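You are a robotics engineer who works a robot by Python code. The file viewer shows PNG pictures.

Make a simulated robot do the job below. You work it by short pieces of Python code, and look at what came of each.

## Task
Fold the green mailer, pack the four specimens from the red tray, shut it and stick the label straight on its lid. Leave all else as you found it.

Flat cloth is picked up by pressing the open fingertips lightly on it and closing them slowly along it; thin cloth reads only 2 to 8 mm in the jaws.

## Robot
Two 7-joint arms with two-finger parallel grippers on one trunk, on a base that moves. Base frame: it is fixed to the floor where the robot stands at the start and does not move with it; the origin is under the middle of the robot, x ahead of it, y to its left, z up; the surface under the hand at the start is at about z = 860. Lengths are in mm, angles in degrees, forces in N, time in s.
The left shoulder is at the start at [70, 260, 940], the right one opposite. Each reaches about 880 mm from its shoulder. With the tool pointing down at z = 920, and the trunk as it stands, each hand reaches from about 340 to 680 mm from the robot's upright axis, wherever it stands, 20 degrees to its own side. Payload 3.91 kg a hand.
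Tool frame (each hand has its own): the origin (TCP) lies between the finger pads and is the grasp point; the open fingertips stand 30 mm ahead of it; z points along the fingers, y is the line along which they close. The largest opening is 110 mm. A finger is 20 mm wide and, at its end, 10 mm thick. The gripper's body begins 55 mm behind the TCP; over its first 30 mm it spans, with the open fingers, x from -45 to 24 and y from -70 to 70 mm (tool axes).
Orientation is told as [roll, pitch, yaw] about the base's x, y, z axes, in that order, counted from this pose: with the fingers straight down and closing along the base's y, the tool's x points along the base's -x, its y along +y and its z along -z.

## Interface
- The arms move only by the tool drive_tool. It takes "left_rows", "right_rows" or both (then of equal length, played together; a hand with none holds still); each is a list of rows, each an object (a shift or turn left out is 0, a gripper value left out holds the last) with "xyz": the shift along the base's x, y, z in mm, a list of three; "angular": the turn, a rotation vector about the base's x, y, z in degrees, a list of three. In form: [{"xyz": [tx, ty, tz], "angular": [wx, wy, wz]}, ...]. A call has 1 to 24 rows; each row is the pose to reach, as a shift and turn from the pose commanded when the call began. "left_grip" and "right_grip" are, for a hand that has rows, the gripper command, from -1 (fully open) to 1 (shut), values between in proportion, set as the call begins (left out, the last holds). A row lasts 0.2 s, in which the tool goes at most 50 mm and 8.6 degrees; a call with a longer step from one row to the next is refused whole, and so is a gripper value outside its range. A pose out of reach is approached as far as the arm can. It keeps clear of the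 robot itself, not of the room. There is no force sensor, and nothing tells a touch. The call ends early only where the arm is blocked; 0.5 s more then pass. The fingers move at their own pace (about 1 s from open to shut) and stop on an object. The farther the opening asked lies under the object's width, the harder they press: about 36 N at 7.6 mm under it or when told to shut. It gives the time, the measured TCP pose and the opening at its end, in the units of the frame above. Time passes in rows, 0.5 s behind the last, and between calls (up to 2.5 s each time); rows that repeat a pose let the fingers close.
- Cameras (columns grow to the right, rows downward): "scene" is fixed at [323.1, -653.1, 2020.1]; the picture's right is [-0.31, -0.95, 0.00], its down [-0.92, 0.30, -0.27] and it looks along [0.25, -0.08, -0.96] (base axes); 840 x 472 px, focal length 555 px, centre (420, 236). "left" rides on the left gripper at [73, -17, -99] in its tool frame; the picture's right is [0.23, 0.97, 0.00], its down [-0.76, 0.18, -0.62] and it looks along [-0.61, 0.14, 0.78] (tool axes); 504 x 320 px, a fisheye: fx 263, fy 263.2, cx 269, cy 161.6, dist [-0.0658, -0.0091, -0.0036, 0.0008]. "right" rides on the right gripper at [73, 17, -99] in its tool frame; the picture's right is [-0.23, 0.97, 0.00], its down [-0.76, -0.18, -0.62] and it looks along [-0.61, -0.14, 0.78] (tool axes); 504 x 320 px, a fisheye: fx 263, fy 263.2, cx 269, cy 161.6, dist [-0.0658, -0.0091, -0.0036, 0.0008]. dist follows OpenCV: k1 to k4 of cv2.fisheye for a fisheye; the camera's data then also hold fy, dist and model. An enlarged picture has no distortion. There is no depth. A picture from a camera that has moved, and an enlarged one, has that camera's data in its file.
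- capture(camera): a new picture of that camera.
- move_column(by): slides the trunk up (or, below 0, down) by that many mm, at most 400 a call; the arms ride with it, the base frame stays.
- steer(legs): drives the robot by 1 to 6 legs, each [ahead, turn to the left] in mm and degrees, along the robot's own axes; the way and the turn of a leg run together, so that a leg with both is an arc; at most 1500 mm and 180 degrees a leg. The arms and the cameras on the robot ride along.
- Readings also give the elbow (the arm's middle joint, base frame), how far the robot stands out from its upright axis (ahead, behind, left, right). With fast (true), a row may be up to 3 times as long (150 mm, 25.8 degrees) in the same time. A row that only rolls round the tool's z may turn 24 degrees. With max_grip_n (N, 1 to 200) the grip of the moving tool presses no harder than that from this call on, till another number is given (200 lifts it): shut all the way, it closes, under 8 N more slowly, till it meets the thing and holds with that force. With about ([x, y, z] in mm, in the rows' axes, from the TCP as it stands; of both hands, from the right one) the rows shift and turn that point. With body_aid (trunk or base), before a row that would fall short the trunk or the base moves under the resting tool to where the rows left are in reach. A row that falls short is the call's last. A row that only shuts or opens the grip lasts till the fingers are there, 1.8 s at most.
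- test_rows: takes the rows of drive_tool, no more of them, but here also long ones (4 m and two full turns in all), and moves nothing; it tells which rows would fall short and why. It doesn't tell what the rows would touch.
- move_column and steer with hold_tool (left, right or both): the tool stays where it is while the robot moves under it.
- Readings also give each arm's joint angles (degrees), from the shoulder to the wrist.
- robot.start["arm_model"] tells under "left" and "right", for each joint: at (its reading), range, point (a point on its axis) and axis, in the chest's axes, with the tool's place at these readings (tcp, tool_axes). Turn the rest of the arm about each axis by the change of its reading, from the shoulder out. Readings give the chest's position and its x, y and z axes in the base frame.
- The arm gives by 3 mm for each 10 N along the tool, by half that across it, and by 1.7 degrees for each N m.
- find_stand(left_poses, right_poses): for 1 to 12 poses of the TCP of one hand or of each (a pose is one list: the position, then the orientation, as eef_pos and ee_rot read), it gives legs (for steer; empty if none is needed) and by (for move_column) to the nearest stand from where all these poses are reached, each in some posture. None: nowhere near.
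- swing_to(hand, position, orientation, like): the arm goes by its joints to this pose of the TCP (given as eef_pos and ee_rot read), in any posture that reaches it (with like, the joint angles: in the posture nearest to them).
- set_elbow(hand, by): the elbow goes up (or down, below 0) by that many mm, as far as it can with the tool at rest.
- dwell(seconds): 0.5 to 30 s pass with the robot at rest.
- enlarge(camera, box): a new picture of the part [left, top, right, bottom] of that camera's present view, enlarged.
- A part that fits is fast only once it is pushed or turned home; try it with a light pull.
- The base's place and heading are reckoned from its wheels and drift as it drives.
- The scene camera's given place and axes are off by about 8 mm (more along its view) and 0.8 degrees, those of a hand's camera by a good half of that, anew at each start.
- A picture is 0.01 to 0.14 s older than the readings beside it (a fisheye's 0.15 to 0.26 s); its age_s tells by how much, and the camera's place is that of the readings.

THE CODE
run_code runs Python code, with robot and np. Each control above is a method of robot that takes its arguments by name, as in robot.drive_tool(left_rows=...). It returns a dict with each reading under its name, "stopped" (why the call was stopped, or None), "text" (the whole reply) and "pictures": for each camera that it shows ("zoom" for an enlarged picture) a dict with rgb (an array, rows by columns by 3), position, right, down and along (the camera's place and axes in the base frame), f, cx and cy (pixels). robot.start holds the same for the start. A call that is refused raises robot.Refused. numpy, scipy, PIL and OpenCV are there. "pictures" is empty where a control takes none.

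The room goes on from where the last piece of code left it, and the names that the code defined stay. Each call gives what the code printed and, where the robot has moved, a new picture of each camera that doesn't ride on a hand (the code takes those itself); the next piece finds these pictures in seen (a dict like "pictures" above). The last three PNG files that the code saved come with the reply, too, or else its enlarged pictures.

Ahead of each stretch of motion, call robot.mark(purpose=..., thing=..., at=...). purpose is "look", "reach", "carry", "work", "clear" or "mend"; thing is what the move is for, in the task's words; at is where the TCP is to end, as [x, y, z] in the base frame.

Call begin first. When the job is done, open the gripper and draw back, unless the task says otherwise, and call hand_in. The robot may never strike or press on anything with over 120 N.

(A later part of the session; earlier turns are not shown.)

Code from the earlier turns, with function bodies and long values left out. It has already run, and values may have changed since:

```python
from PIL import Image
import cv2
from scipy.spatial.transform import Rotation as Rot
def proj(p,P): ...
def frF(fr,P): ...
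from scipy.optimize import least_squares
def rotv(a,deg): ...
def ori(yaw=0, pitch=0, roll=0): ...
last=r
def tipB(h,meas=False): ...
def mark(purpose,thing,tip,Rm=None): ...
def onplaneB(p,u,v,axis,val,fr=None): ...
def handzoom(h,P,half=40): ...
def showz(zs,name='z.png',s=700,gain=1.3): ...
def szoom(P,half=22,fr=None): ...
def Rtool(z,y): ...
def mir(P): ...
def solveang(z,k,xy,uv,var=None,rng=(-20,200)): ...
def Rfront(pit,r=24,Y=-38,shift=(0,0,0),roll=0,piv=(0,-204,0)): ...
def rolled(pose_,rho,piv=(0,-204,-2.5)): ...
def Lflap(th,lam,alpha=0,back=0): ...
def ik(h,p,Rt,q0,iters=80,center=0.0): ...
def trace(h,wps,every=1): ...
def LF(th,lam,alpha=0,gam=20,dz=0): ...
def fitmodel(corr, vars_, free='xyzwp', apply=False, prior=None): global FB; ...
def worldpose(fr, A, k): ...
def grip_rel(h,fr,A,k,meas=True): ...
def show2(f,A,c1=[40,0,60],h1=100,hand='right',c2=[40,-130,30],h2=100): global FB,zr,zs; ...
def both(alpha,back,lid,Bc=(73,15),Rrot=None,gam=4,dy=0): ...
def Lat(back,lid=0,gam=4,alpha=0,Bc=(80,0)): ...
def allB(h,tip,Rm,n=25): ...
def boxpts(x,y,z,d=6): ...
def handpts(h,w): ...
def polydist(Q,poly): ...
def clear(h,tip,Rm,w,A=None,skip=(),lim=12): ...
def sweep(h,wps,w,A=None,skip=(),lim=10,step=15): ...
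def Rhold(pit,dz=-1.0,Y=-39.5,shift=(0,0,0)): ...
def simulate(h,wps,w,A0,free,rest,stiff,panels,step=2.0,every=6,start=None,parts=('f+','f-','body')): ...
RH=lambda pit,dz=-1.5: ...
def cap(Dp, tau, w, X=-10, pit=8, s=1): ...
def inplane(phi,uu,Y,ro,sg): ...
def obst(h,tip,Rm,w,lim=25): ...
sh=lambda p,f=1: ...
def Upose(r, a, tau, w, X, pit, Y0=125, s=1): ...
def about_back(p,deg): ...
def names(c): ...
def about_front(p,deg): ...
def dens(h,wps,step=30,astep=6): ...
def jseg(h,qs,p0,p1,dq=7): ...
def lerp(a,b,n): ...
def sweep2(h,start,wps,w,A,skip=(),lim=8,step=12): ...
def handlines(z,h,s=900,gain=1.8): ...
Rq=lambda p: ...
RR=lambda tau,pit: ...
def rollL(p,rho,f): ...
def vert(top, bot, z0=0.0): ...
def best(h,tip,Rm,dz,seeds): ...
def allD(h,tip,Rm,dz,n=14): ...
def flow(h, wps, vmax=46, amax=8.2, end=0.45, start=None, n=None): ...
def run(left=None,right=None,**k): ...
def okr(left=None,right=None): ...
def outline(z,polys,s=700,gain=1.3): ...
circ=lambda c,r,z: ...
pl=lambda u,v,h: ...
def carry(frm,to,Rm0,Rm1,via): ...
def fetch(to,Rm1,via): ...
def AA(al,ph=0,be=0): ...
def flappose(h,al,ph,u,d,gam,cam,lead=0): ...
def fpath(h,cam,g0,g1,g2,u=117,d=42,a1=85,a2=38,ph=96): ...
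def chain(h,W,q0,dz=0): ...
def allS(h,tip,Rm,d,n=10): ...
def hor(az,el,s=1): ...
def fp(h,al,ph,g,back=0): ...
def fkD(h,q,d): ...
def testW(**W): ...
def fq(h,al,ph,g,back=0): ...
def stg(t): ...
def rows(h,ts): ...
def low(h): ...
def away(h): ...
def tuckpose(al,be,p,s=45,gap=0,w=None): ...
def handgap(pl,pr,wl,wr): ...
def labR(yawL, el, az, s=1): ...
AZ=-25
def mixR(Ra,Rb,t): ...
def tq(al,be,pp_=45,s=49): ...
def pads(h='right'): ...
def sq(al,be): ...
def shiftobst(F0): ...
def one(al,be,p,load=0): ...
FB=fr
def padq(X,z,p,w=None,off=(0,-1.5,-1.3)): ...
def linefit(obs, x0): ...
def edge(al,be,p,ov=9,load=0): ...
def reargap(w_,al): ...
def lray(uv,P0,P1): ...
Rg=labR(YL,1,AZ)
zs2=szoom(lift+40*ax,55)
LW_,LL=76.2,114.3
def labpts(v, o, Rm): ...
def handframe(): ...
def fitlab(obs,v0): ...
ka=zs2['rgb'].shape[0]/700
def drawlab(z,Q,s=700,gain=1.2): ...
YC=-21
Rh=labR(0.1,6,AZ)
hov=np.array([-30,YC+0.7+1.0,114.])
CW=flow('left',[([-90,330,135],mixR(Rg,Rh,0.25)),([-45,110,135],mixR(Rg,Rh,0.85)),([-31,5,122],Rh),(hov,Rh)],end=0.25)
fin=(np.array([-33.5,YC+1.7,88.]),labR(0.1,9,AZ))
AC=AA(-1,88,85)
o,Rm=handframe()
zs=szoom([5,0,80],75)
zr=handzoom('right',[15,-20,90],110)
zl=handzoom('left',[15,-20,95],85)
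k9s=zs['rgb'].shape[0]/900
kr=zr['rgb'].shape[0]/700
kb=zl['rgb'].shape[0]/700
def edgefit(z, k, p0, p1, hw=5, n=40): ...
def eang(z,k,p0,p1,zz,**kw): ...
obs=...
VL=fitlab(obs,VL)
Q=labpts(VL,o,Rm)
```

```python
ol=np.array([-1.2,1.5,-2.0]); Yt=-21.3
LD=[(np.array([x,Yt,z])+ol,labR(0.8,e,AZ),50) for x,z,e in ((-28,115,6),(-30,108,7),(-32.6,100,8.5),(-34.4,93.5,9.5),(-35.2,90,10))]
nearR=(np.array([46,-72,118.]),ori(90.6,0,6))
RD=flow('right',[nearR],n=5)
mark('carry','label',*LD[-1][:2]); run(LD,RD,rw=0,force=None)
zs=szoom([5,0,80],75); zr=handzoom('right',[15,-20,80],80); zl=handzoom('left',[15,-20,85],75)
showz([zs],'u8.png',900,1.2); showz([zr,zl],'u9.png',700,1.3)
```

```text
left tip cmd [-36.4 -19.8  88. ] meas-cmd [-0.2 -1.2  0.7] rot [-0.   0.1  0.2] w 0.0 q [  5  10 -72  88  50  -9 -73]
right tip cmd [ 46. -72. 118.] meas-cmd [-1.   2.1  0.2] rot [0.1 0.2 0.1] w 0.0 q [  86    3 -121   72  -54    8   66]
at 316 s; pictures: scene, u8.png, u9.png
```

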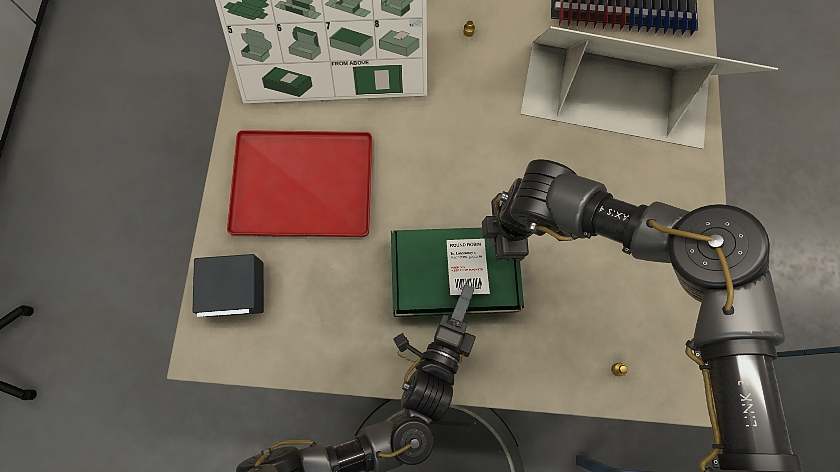

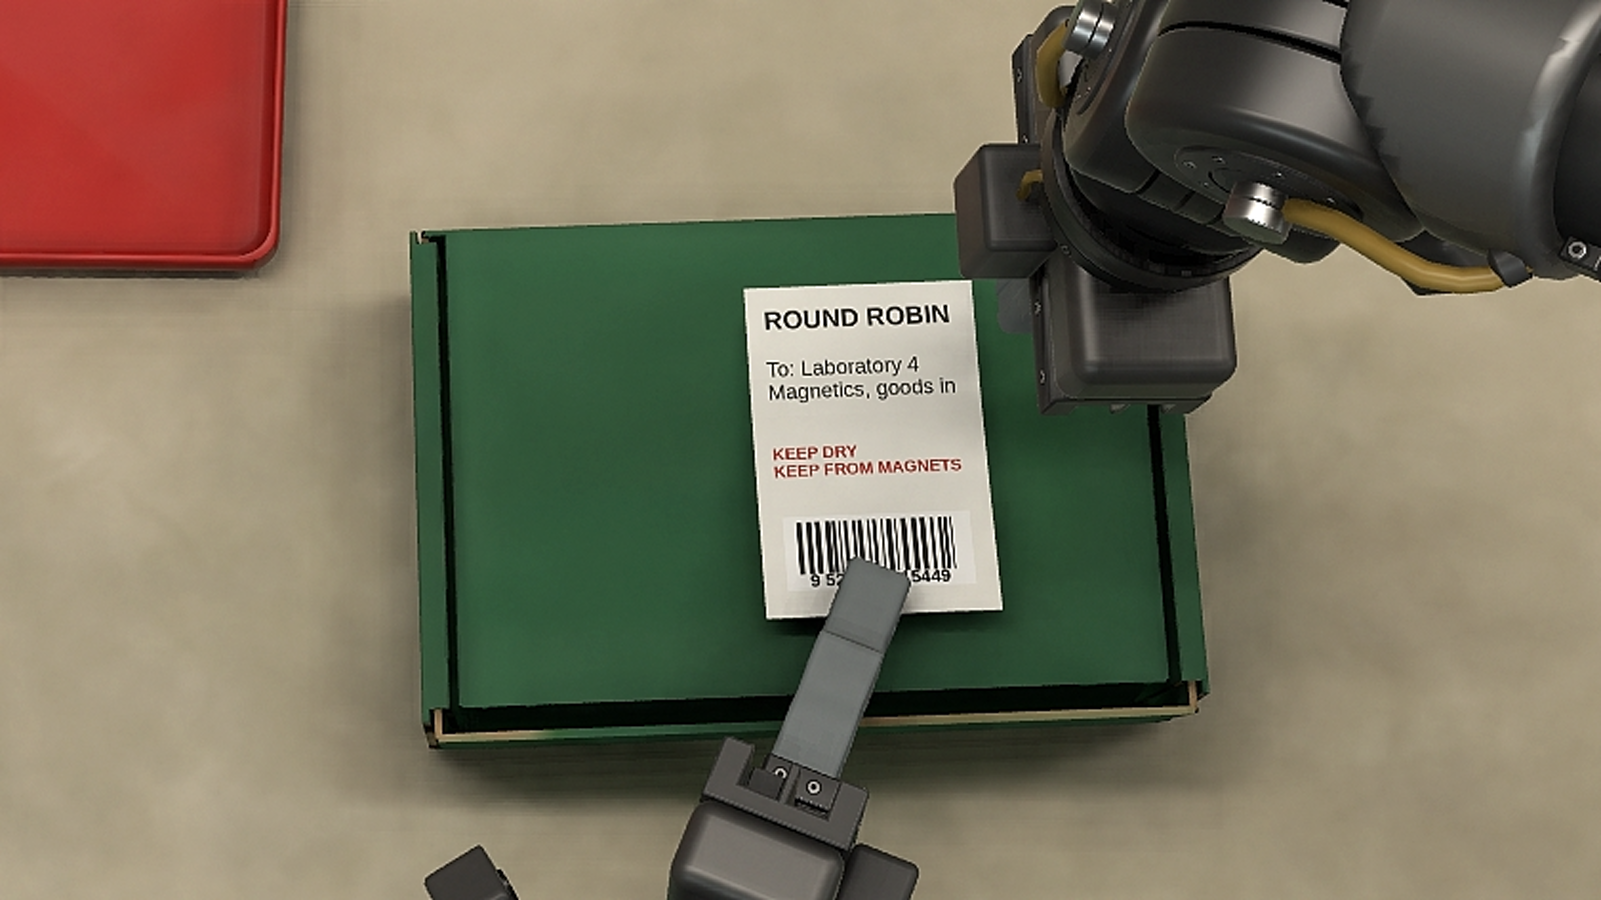

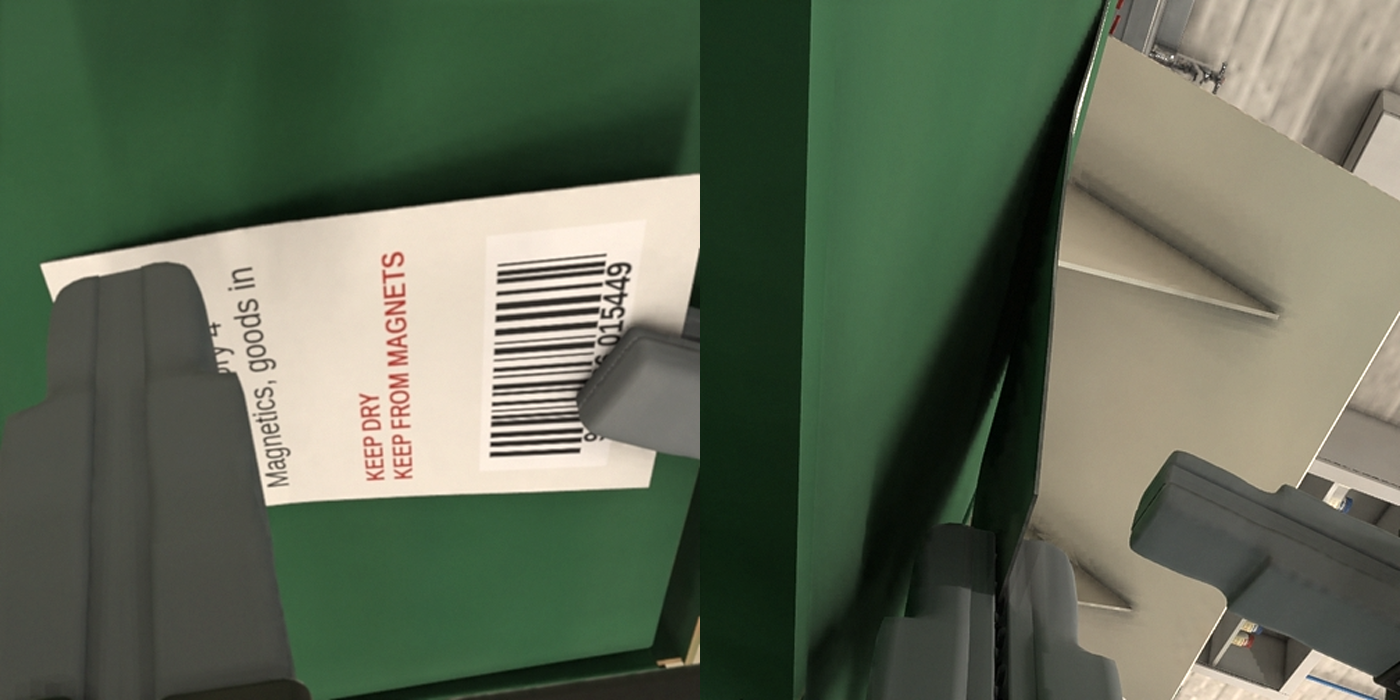

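```python
Rv=ori(90.6,0,0); YR=-22.3
def prs(x,z): return (np.array([x,YR,z]),Rv,50)
mark('work','label',[44,YR,71],Rv)
run(None,[(np.array([45,-38,103.]),ori(90.6,0,2),50),prs(44,86),prs(44,76),prs(44,71),prs(44,70.5)])
p0,R_=tipB('left'); zf=R_[:,2]; hb=np.array([zf[0],zf[1],0]); hb/=np.linalg.norm(hb)
LO=[(p0+[0,0,1.2],R_,50),(p0+[0,0,1.8],R_,50),(p0+[0,0,2.2]-6*hb,R_,50),(p0+[0,0,3]-20*hb,R_,50),(p0+[0,0,7]-45*hb,R_,50),(p0+[0,8,13]-72*hb,R_,50)]
mark('clear','label',*LO[-1][:2]); run(LO,lw=6)
zs=szoom([5,0,80],75); zr=handzoom('right',[0,-20,76],80); zl=handzoom('left',[0,-20,80],65)
showz([zs],'u10.png',800,1.2); showz([zr,zl],'u11.png',700,1.3)
```

```text
left tip cmd [-36.4 -19.8  88. ] meas-cmd [-0.2 -0.9  1.1] rot [0.1 0.1 0.5] w 0.0 q [  5  10 -72  88  50  -9 -72]
right tip cmd [ 44.  -22.3  70.5] meas-cmd [-1.2  1.9  6.6] rot [-0.2 -0.1  0.1] w 0.0 q [  80  -11 -125   55  -57   10   66]
left tip cmd [-101.9   18.1  101. ] meas-cmd [0.8 1.7 2.5] rot [ 0.2 -0.2 -0.1] w 6.1 q [ -2  17 -74 100  55  -7 -79]
right tip cmd [ 44.  -22.3  70.5] meas-cmd [-1.1  1.9  6.6] rot [-0.2 -0.2  0.1] w 0.0 q [  80  -11 -125   55  -57   10   66]
at 320 s; pictures: scene, u10.png, u11.png
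```

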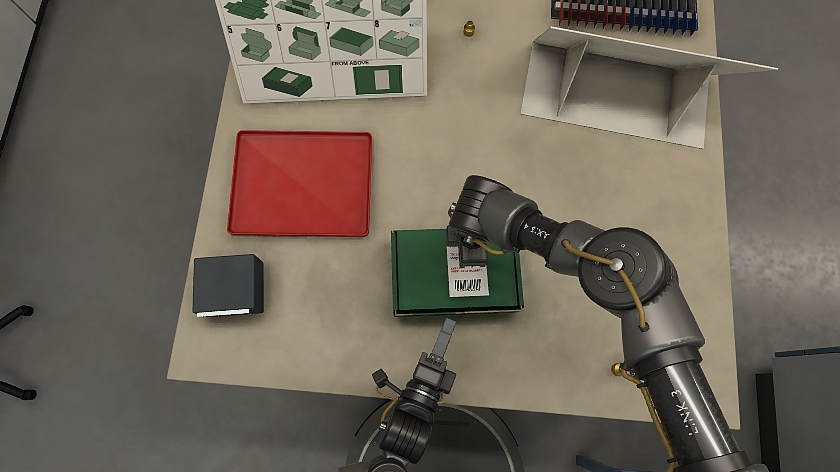

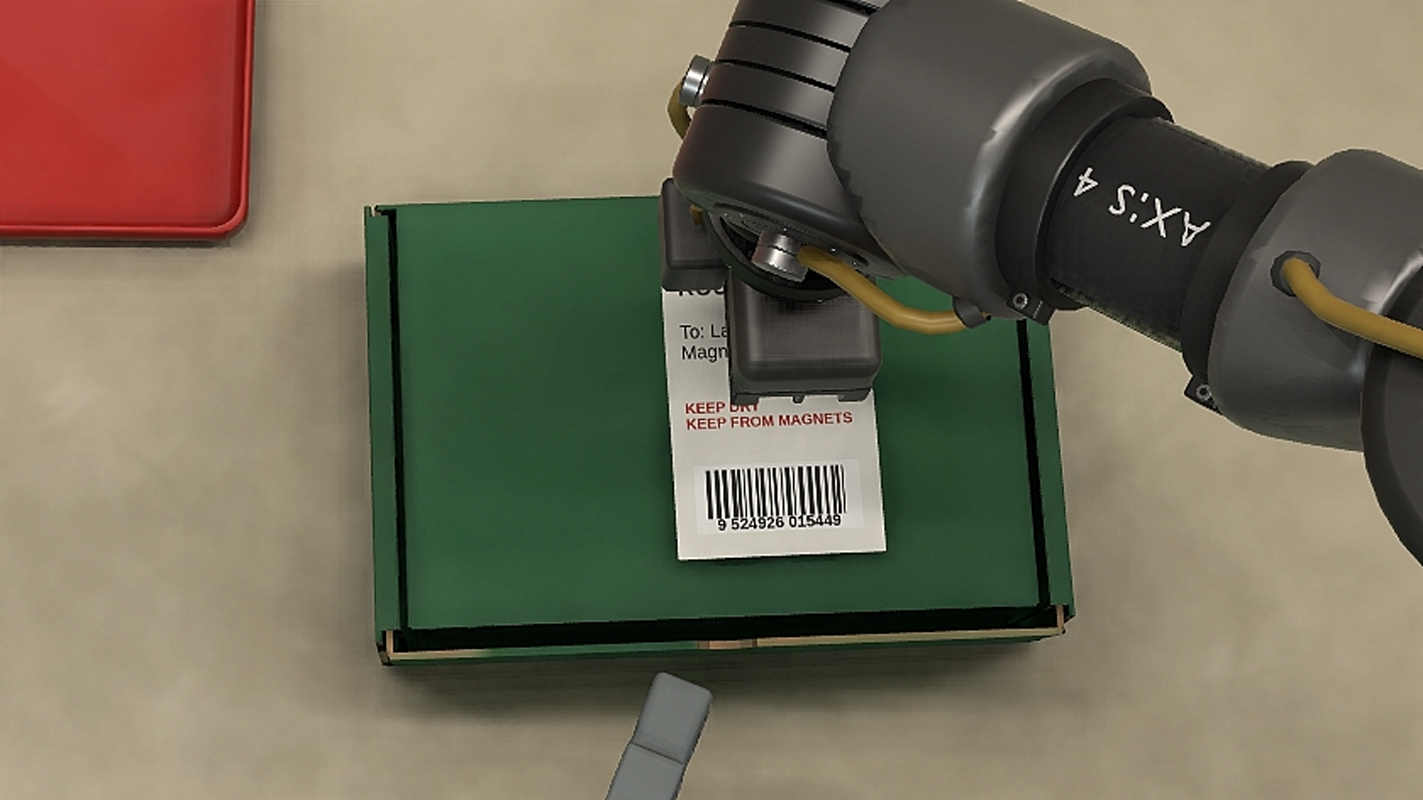

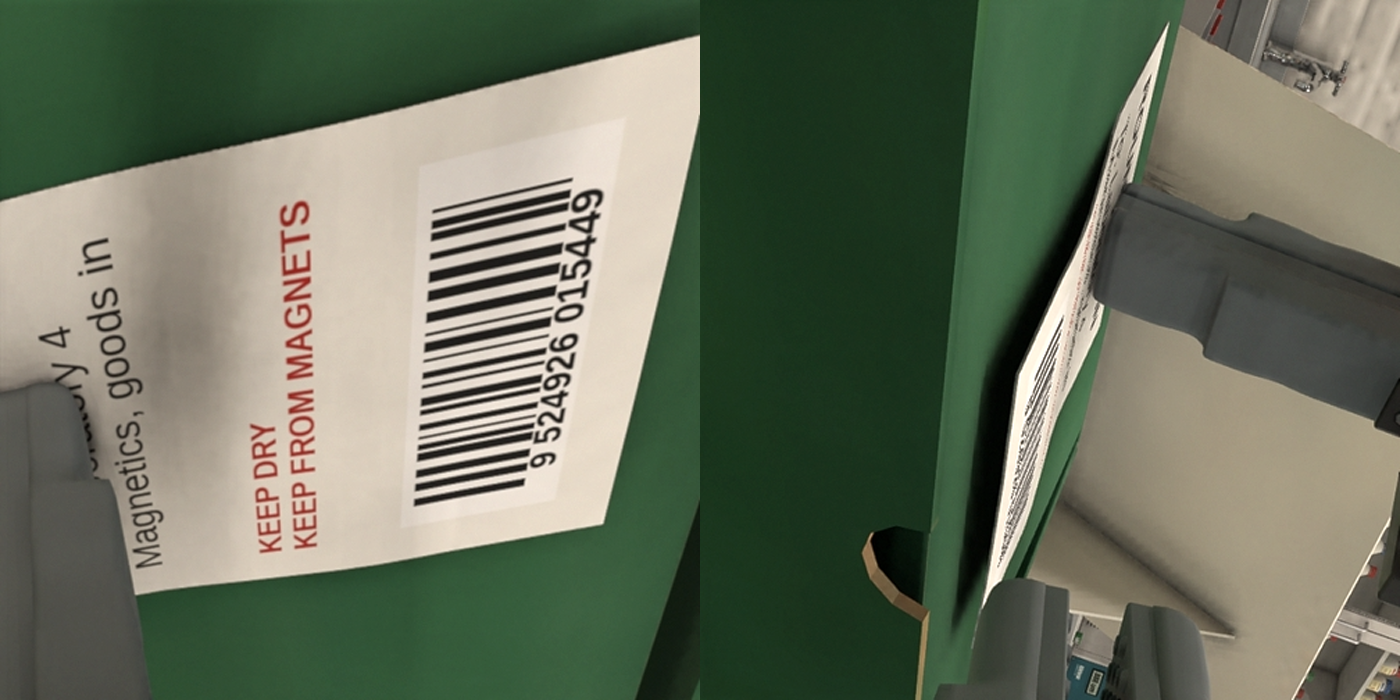

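```python
mark('work','label',[-32,YR,69],Rv)
run(None,[prs(41,80),prs(24,87),prs(8,83),prs(6,74),prs(6,69.8),prs(6,69.8),prs(6,69.8),prs(3,80),prs(-14,87),prs(-30,83),prs(-32,73),prs(-32,68.8),prs(-32,68.8)])
zr=handzoom('right',[0,-20,76],110); zl=handzoom('left',[0,-20,78],60); showz([zr,zl],'u12.png',700,1.3)
```

```text
left tip cmd [-101.9   18.1  101. ] meas-cmd [0.6 1.7 2.6] rot [ 0.2 -0.2 -0.1] w 6.1 q [ -2  17 -74 100  55  -7 -79]
right tip cmd [-32.  -22.3  68.8] meas-cmd [-0.4  1.9  5.7] rot [-0.2 -0.2  0. ] w 0.0 q [  80   -4 -120   78  -60   -4   78]
at 323 s; pictures: scene, u12.png
```

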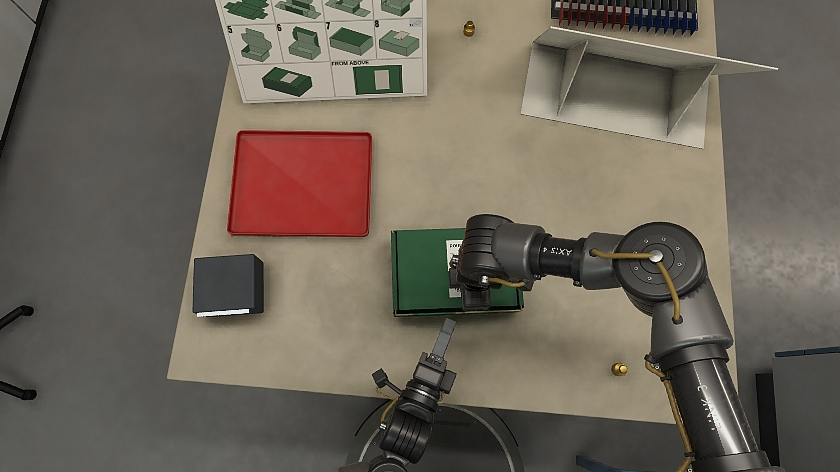

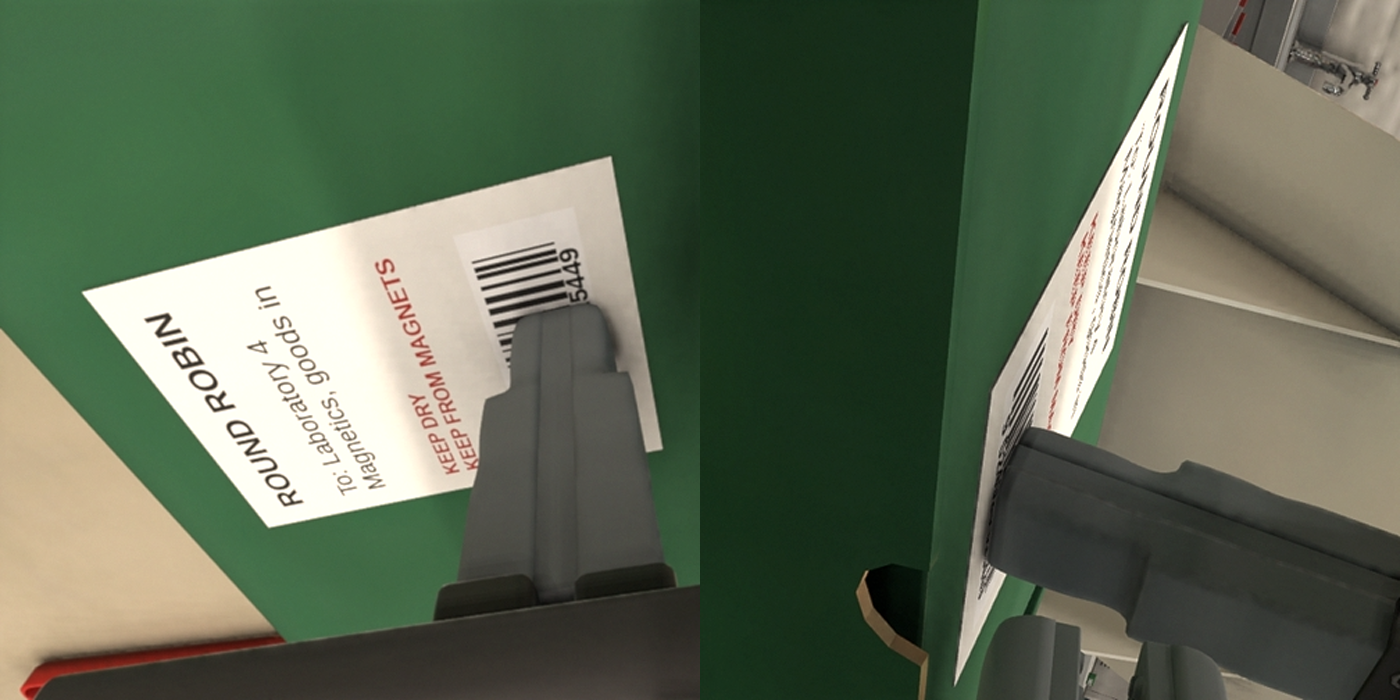

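```python
Rw_=ori(90.6,1.2,0)
def sm(y,z,x=6): return (np.array([x,y,z]),Rw_,50)
SM=[(np.array([-30,-20,80.]),Rv,50),sm(-10,89,-14),sm(1,88,2),sm(5,80),sm(5,71.5),sm(5,70.5)]+[sm(y,70.5) for y in (-2,-11,-20,-29,-38,-46,-50)]
mark('work','label',SM[-1][0],Rw_); run(None,SM,rw=70)
zr=handzoom('right',[6,-20,76],110); zl=handzoom('left',[0,-20,78],60); showz([zr,zl],'u13.png',700,1.3)
```

```text
left tip cmd [-101.9   18.1  101. ] meas-cmd [1.4 1.2 2.2] rot [ 0.2 -0.2 -0.1] w 6.1 q [ -2  17 -74 100  55  -7 -79]
right tip cmd [  6.  -50.   70.5] meas-cmd [-1.3  6.5  4.6] rot [ 0.  -0.5  0.3] w 70.0 q [  80   -2 -120   73  -59   -3   71]
at 325 s; pictures: scene, u13.png
```

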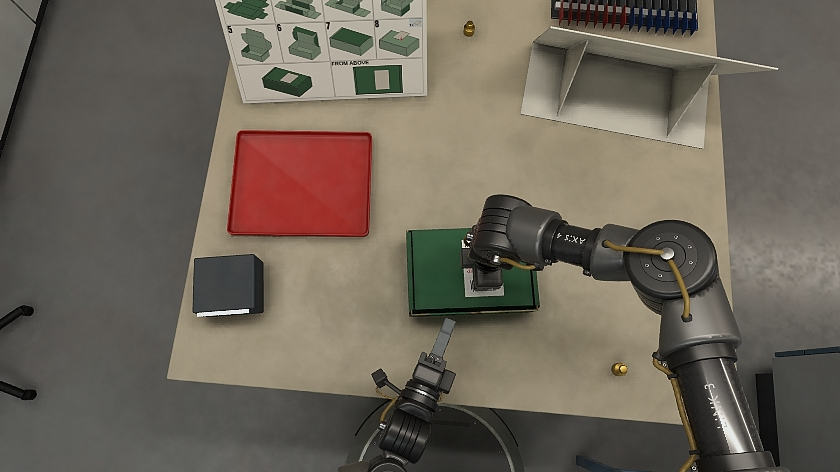

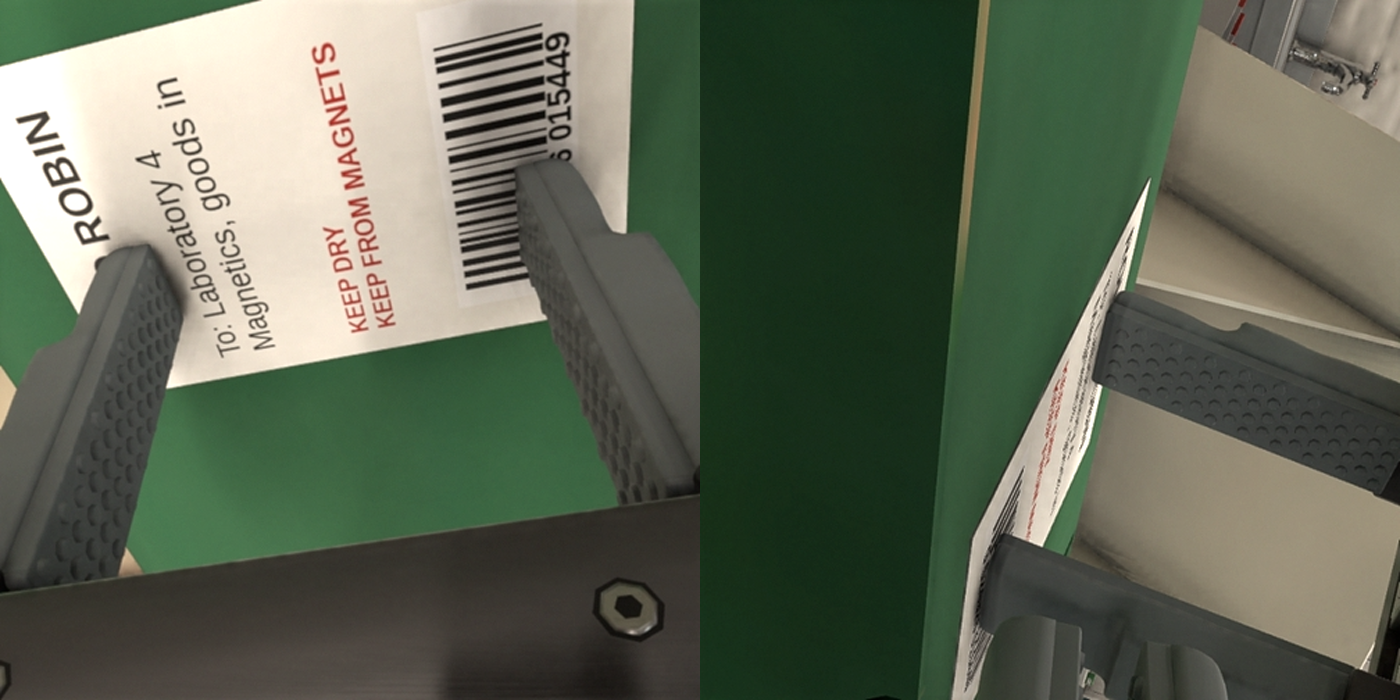

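```python
pl,Rl_=tipB('left')
endR=(np.array([-15,-245,205.]),ori(92,3,16)); endL=(np.array([-150,200,175.]),labR(-8,18,AZ))
RR=[sm(-47,78),sm(-47,96)]+flow('right',[([0,-120,160],ori(91,2,6)),endR],start=(np.array([6,-47,96.]),Rw_))
LL_=flow('left',[([-125,50,125],mixR(Rl_,endL[1],0.2)),endL],n=len(RR))
if okr(LL_,RR):
    mark('clear','green mailer',*endR); run(LL_,RR,lw=110,rw=110,force=200)
zs=szoom([0,-31,80],70); showz([zs],'v1.png',900,1.2)
zr=handzoom('right',[0,-40,60],150); zl=handzoom('left',[0,-20,50],150); showz([zr,zl],'v2.png',700,1.4)
```

```text
8 rows; every row is in reach
left tip cmd [-150.  200.  175.] meas-cmd [ 0.6 -3.   2.7] rot [ 0.  -0.1  0.1] w 110.2 q [ -7  55 -76 132  50 -11 -68]
right tip cmd [ -15. -245.  205.] meas-cmd [-0.6  1.1  1.5] rot [-0.3  0.1  0.2] w 109.8 q [  95   40 -116  104  -52    4   56]
at 328 s; pictures: scene, v1.png, v2.png
```

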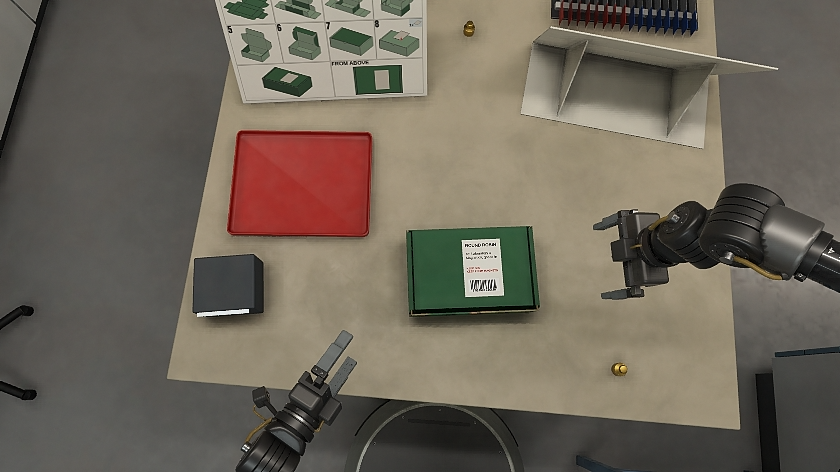

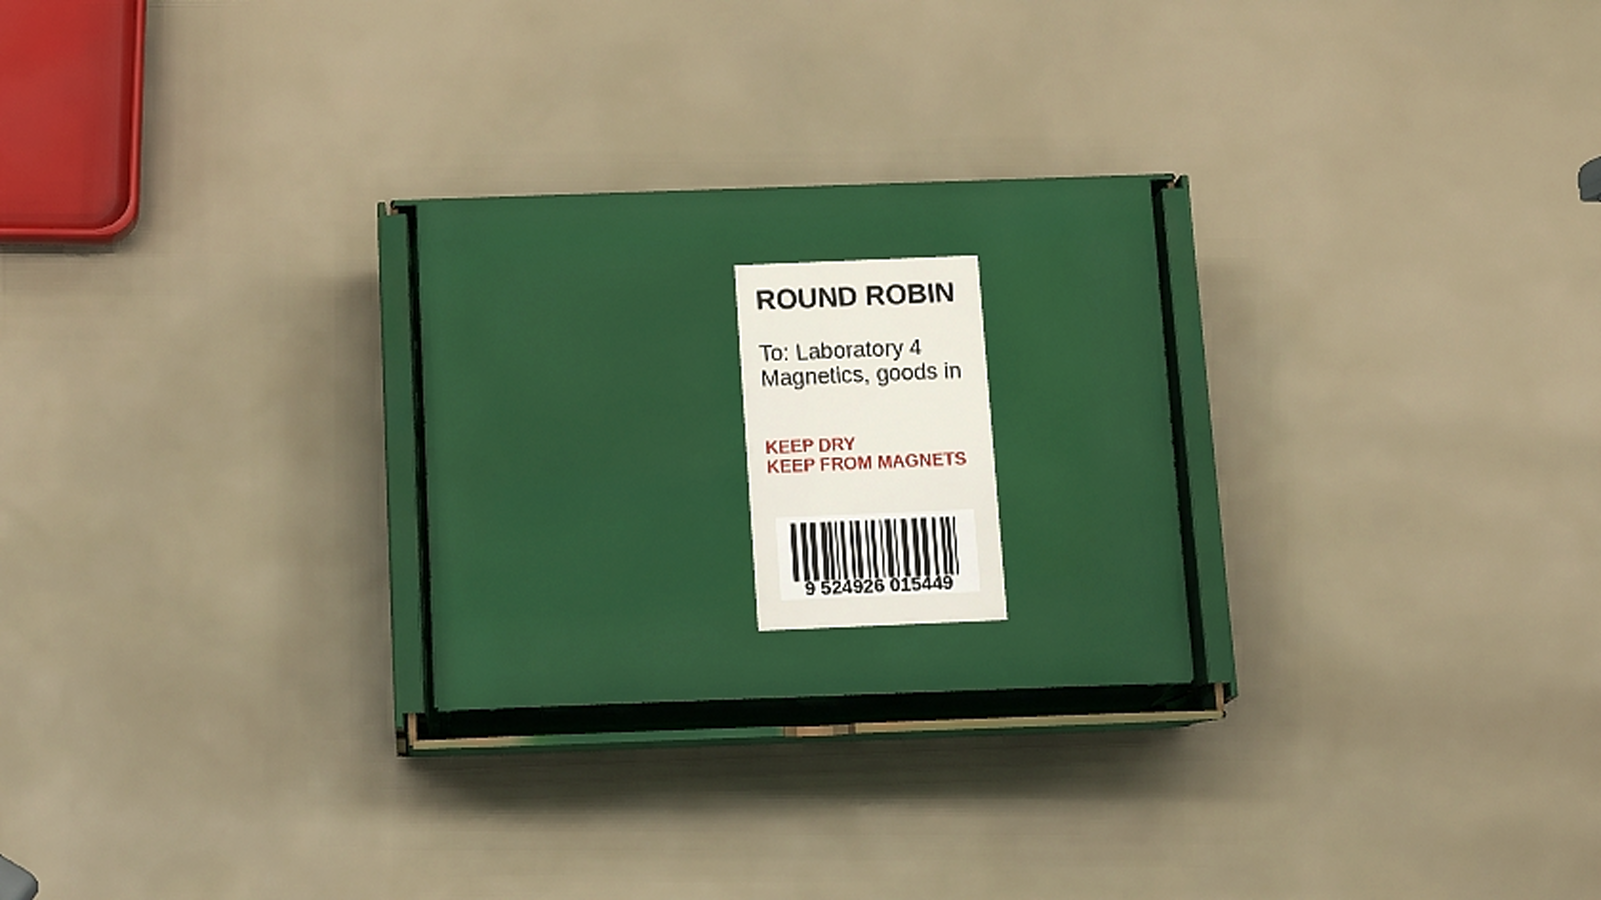

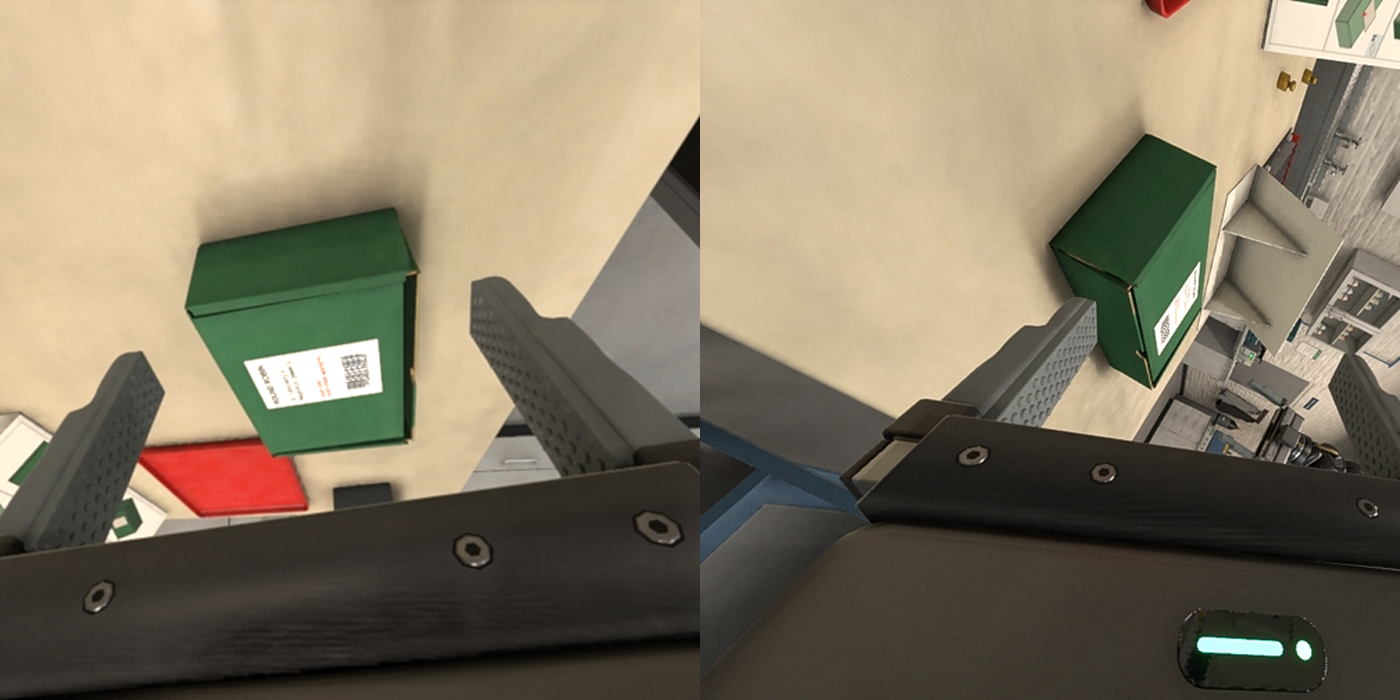

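```python
k=zs['rgb'].shape[0]/900
print('lid',eang(zs,k,(440,199),(1130,177),76),eang(zs,k,(460,710),(1170,684),73.5),eang(zs,k,(417,230),(434,690),75,hw=4))
print('label',eang(zs,k,(745,264),(970,255),76.5),eang(zs,k,(768,631),(1000,620),74.5),eang(zs,k,(735,280),(758,620),75.5),eang(zs,k,(979,270),(1007,610),75.5))
print('front wall',eang(zs,k,(430,740),(770,728),76,hw=4))
za=handzoom('left',[-78,92,45],55); zb=handzoom('right',[-70,-158,50],60); zc=handzoom('right',[75,-158,50],60); showz([za,zb,zc],'v3.png',650,1.7)
a=robot.start['pictures']['scene']['rgb']; b=robot.capture(camera='scene')['pictures']['scene']['rgb']
Image.fromarray(np.vstack([a,b])).resize((1260,1416),Image.LANCZOS).save('v4.png')
```

```text
lid (array([ 85.7, -29.4]), np.float64(0.58)) (array([-73.9, -30.5]), np.float64(0.61)) (array([ 2.2, 85.5]), np.float64(0.54))
label (array([ 61.3, -50.7]), np.float64(1.02)) (array([-53. , -52.5]), np.float64(1.0)) (array([  2.4, -13.3]), np.float64(0.85)) (array([  3.6, -89.3]), np.float64(0.73))
front wall (array([-83.5,  35.2]), np.float64(0.65))
at 328 s; pictures: v3.png, v4.png
```

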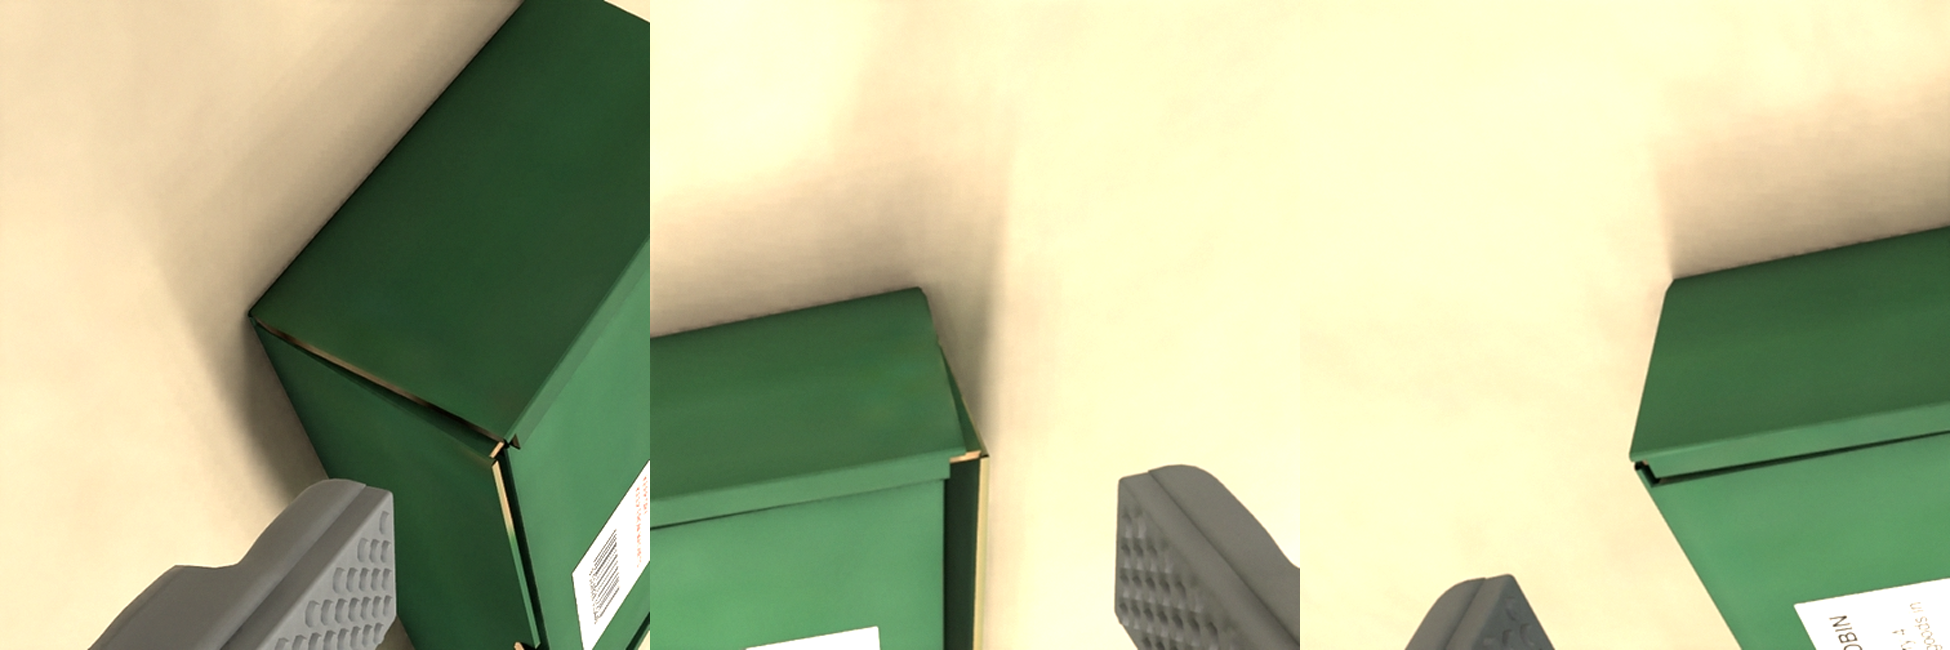

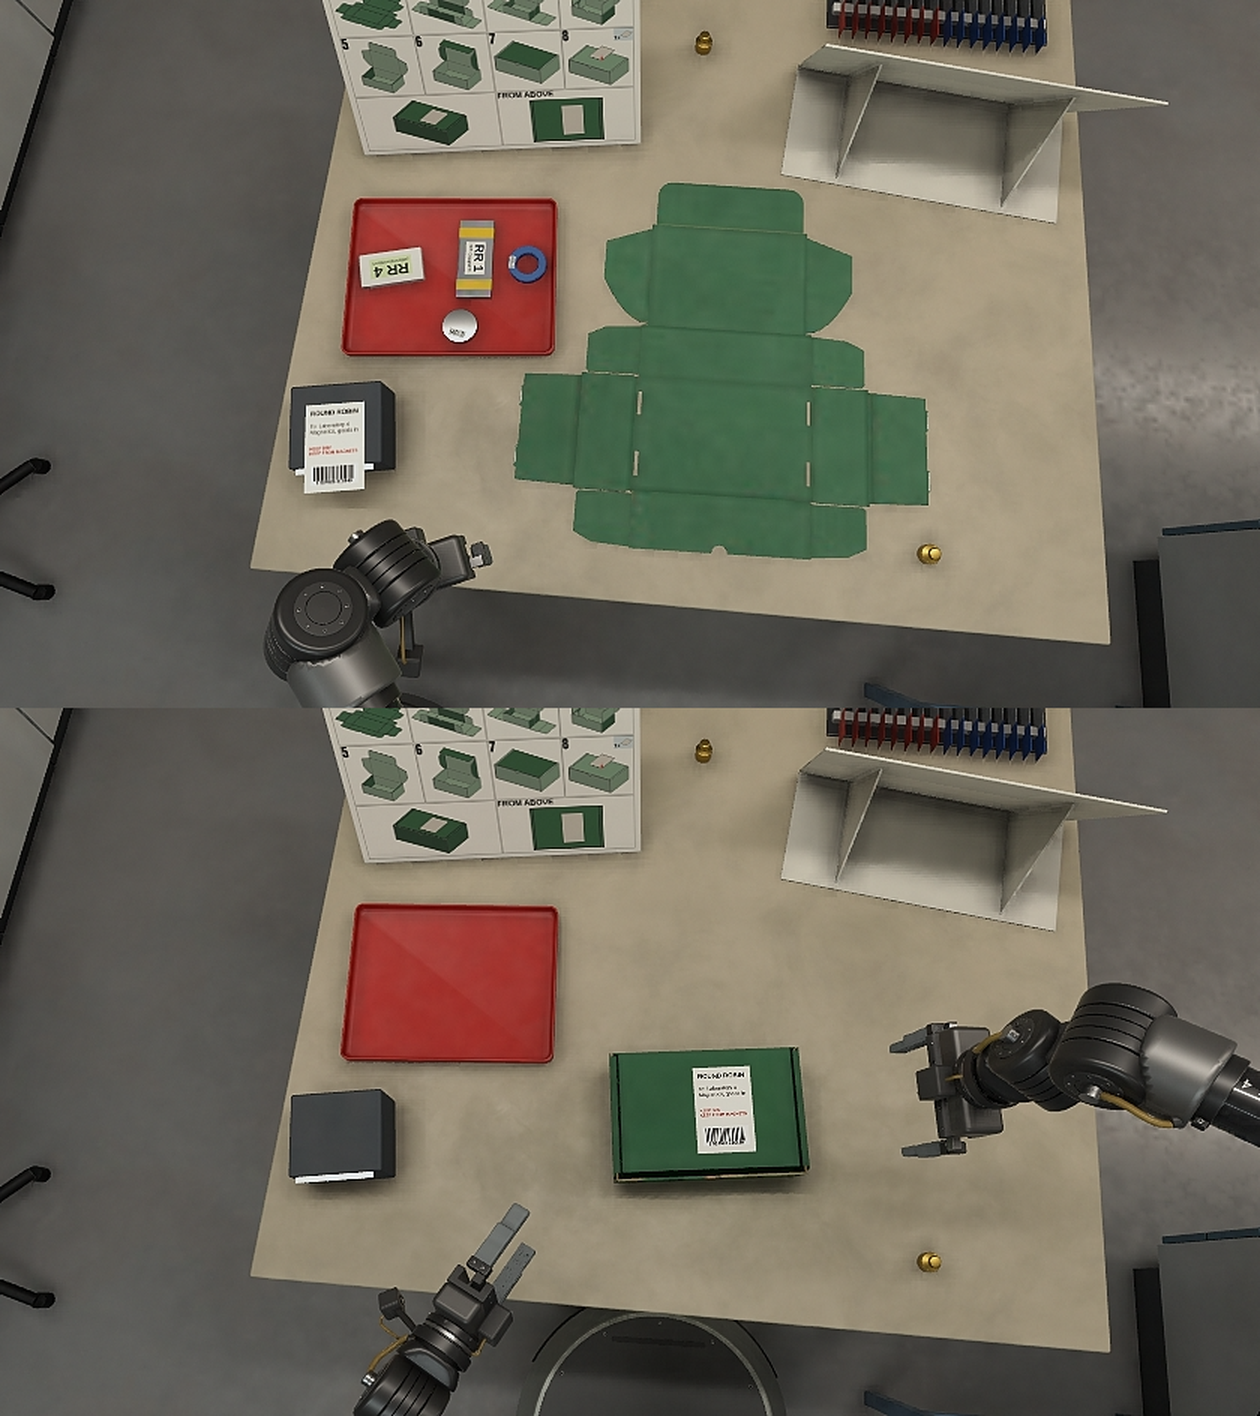

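Request:
hand_in()

```text
Handed in.
```

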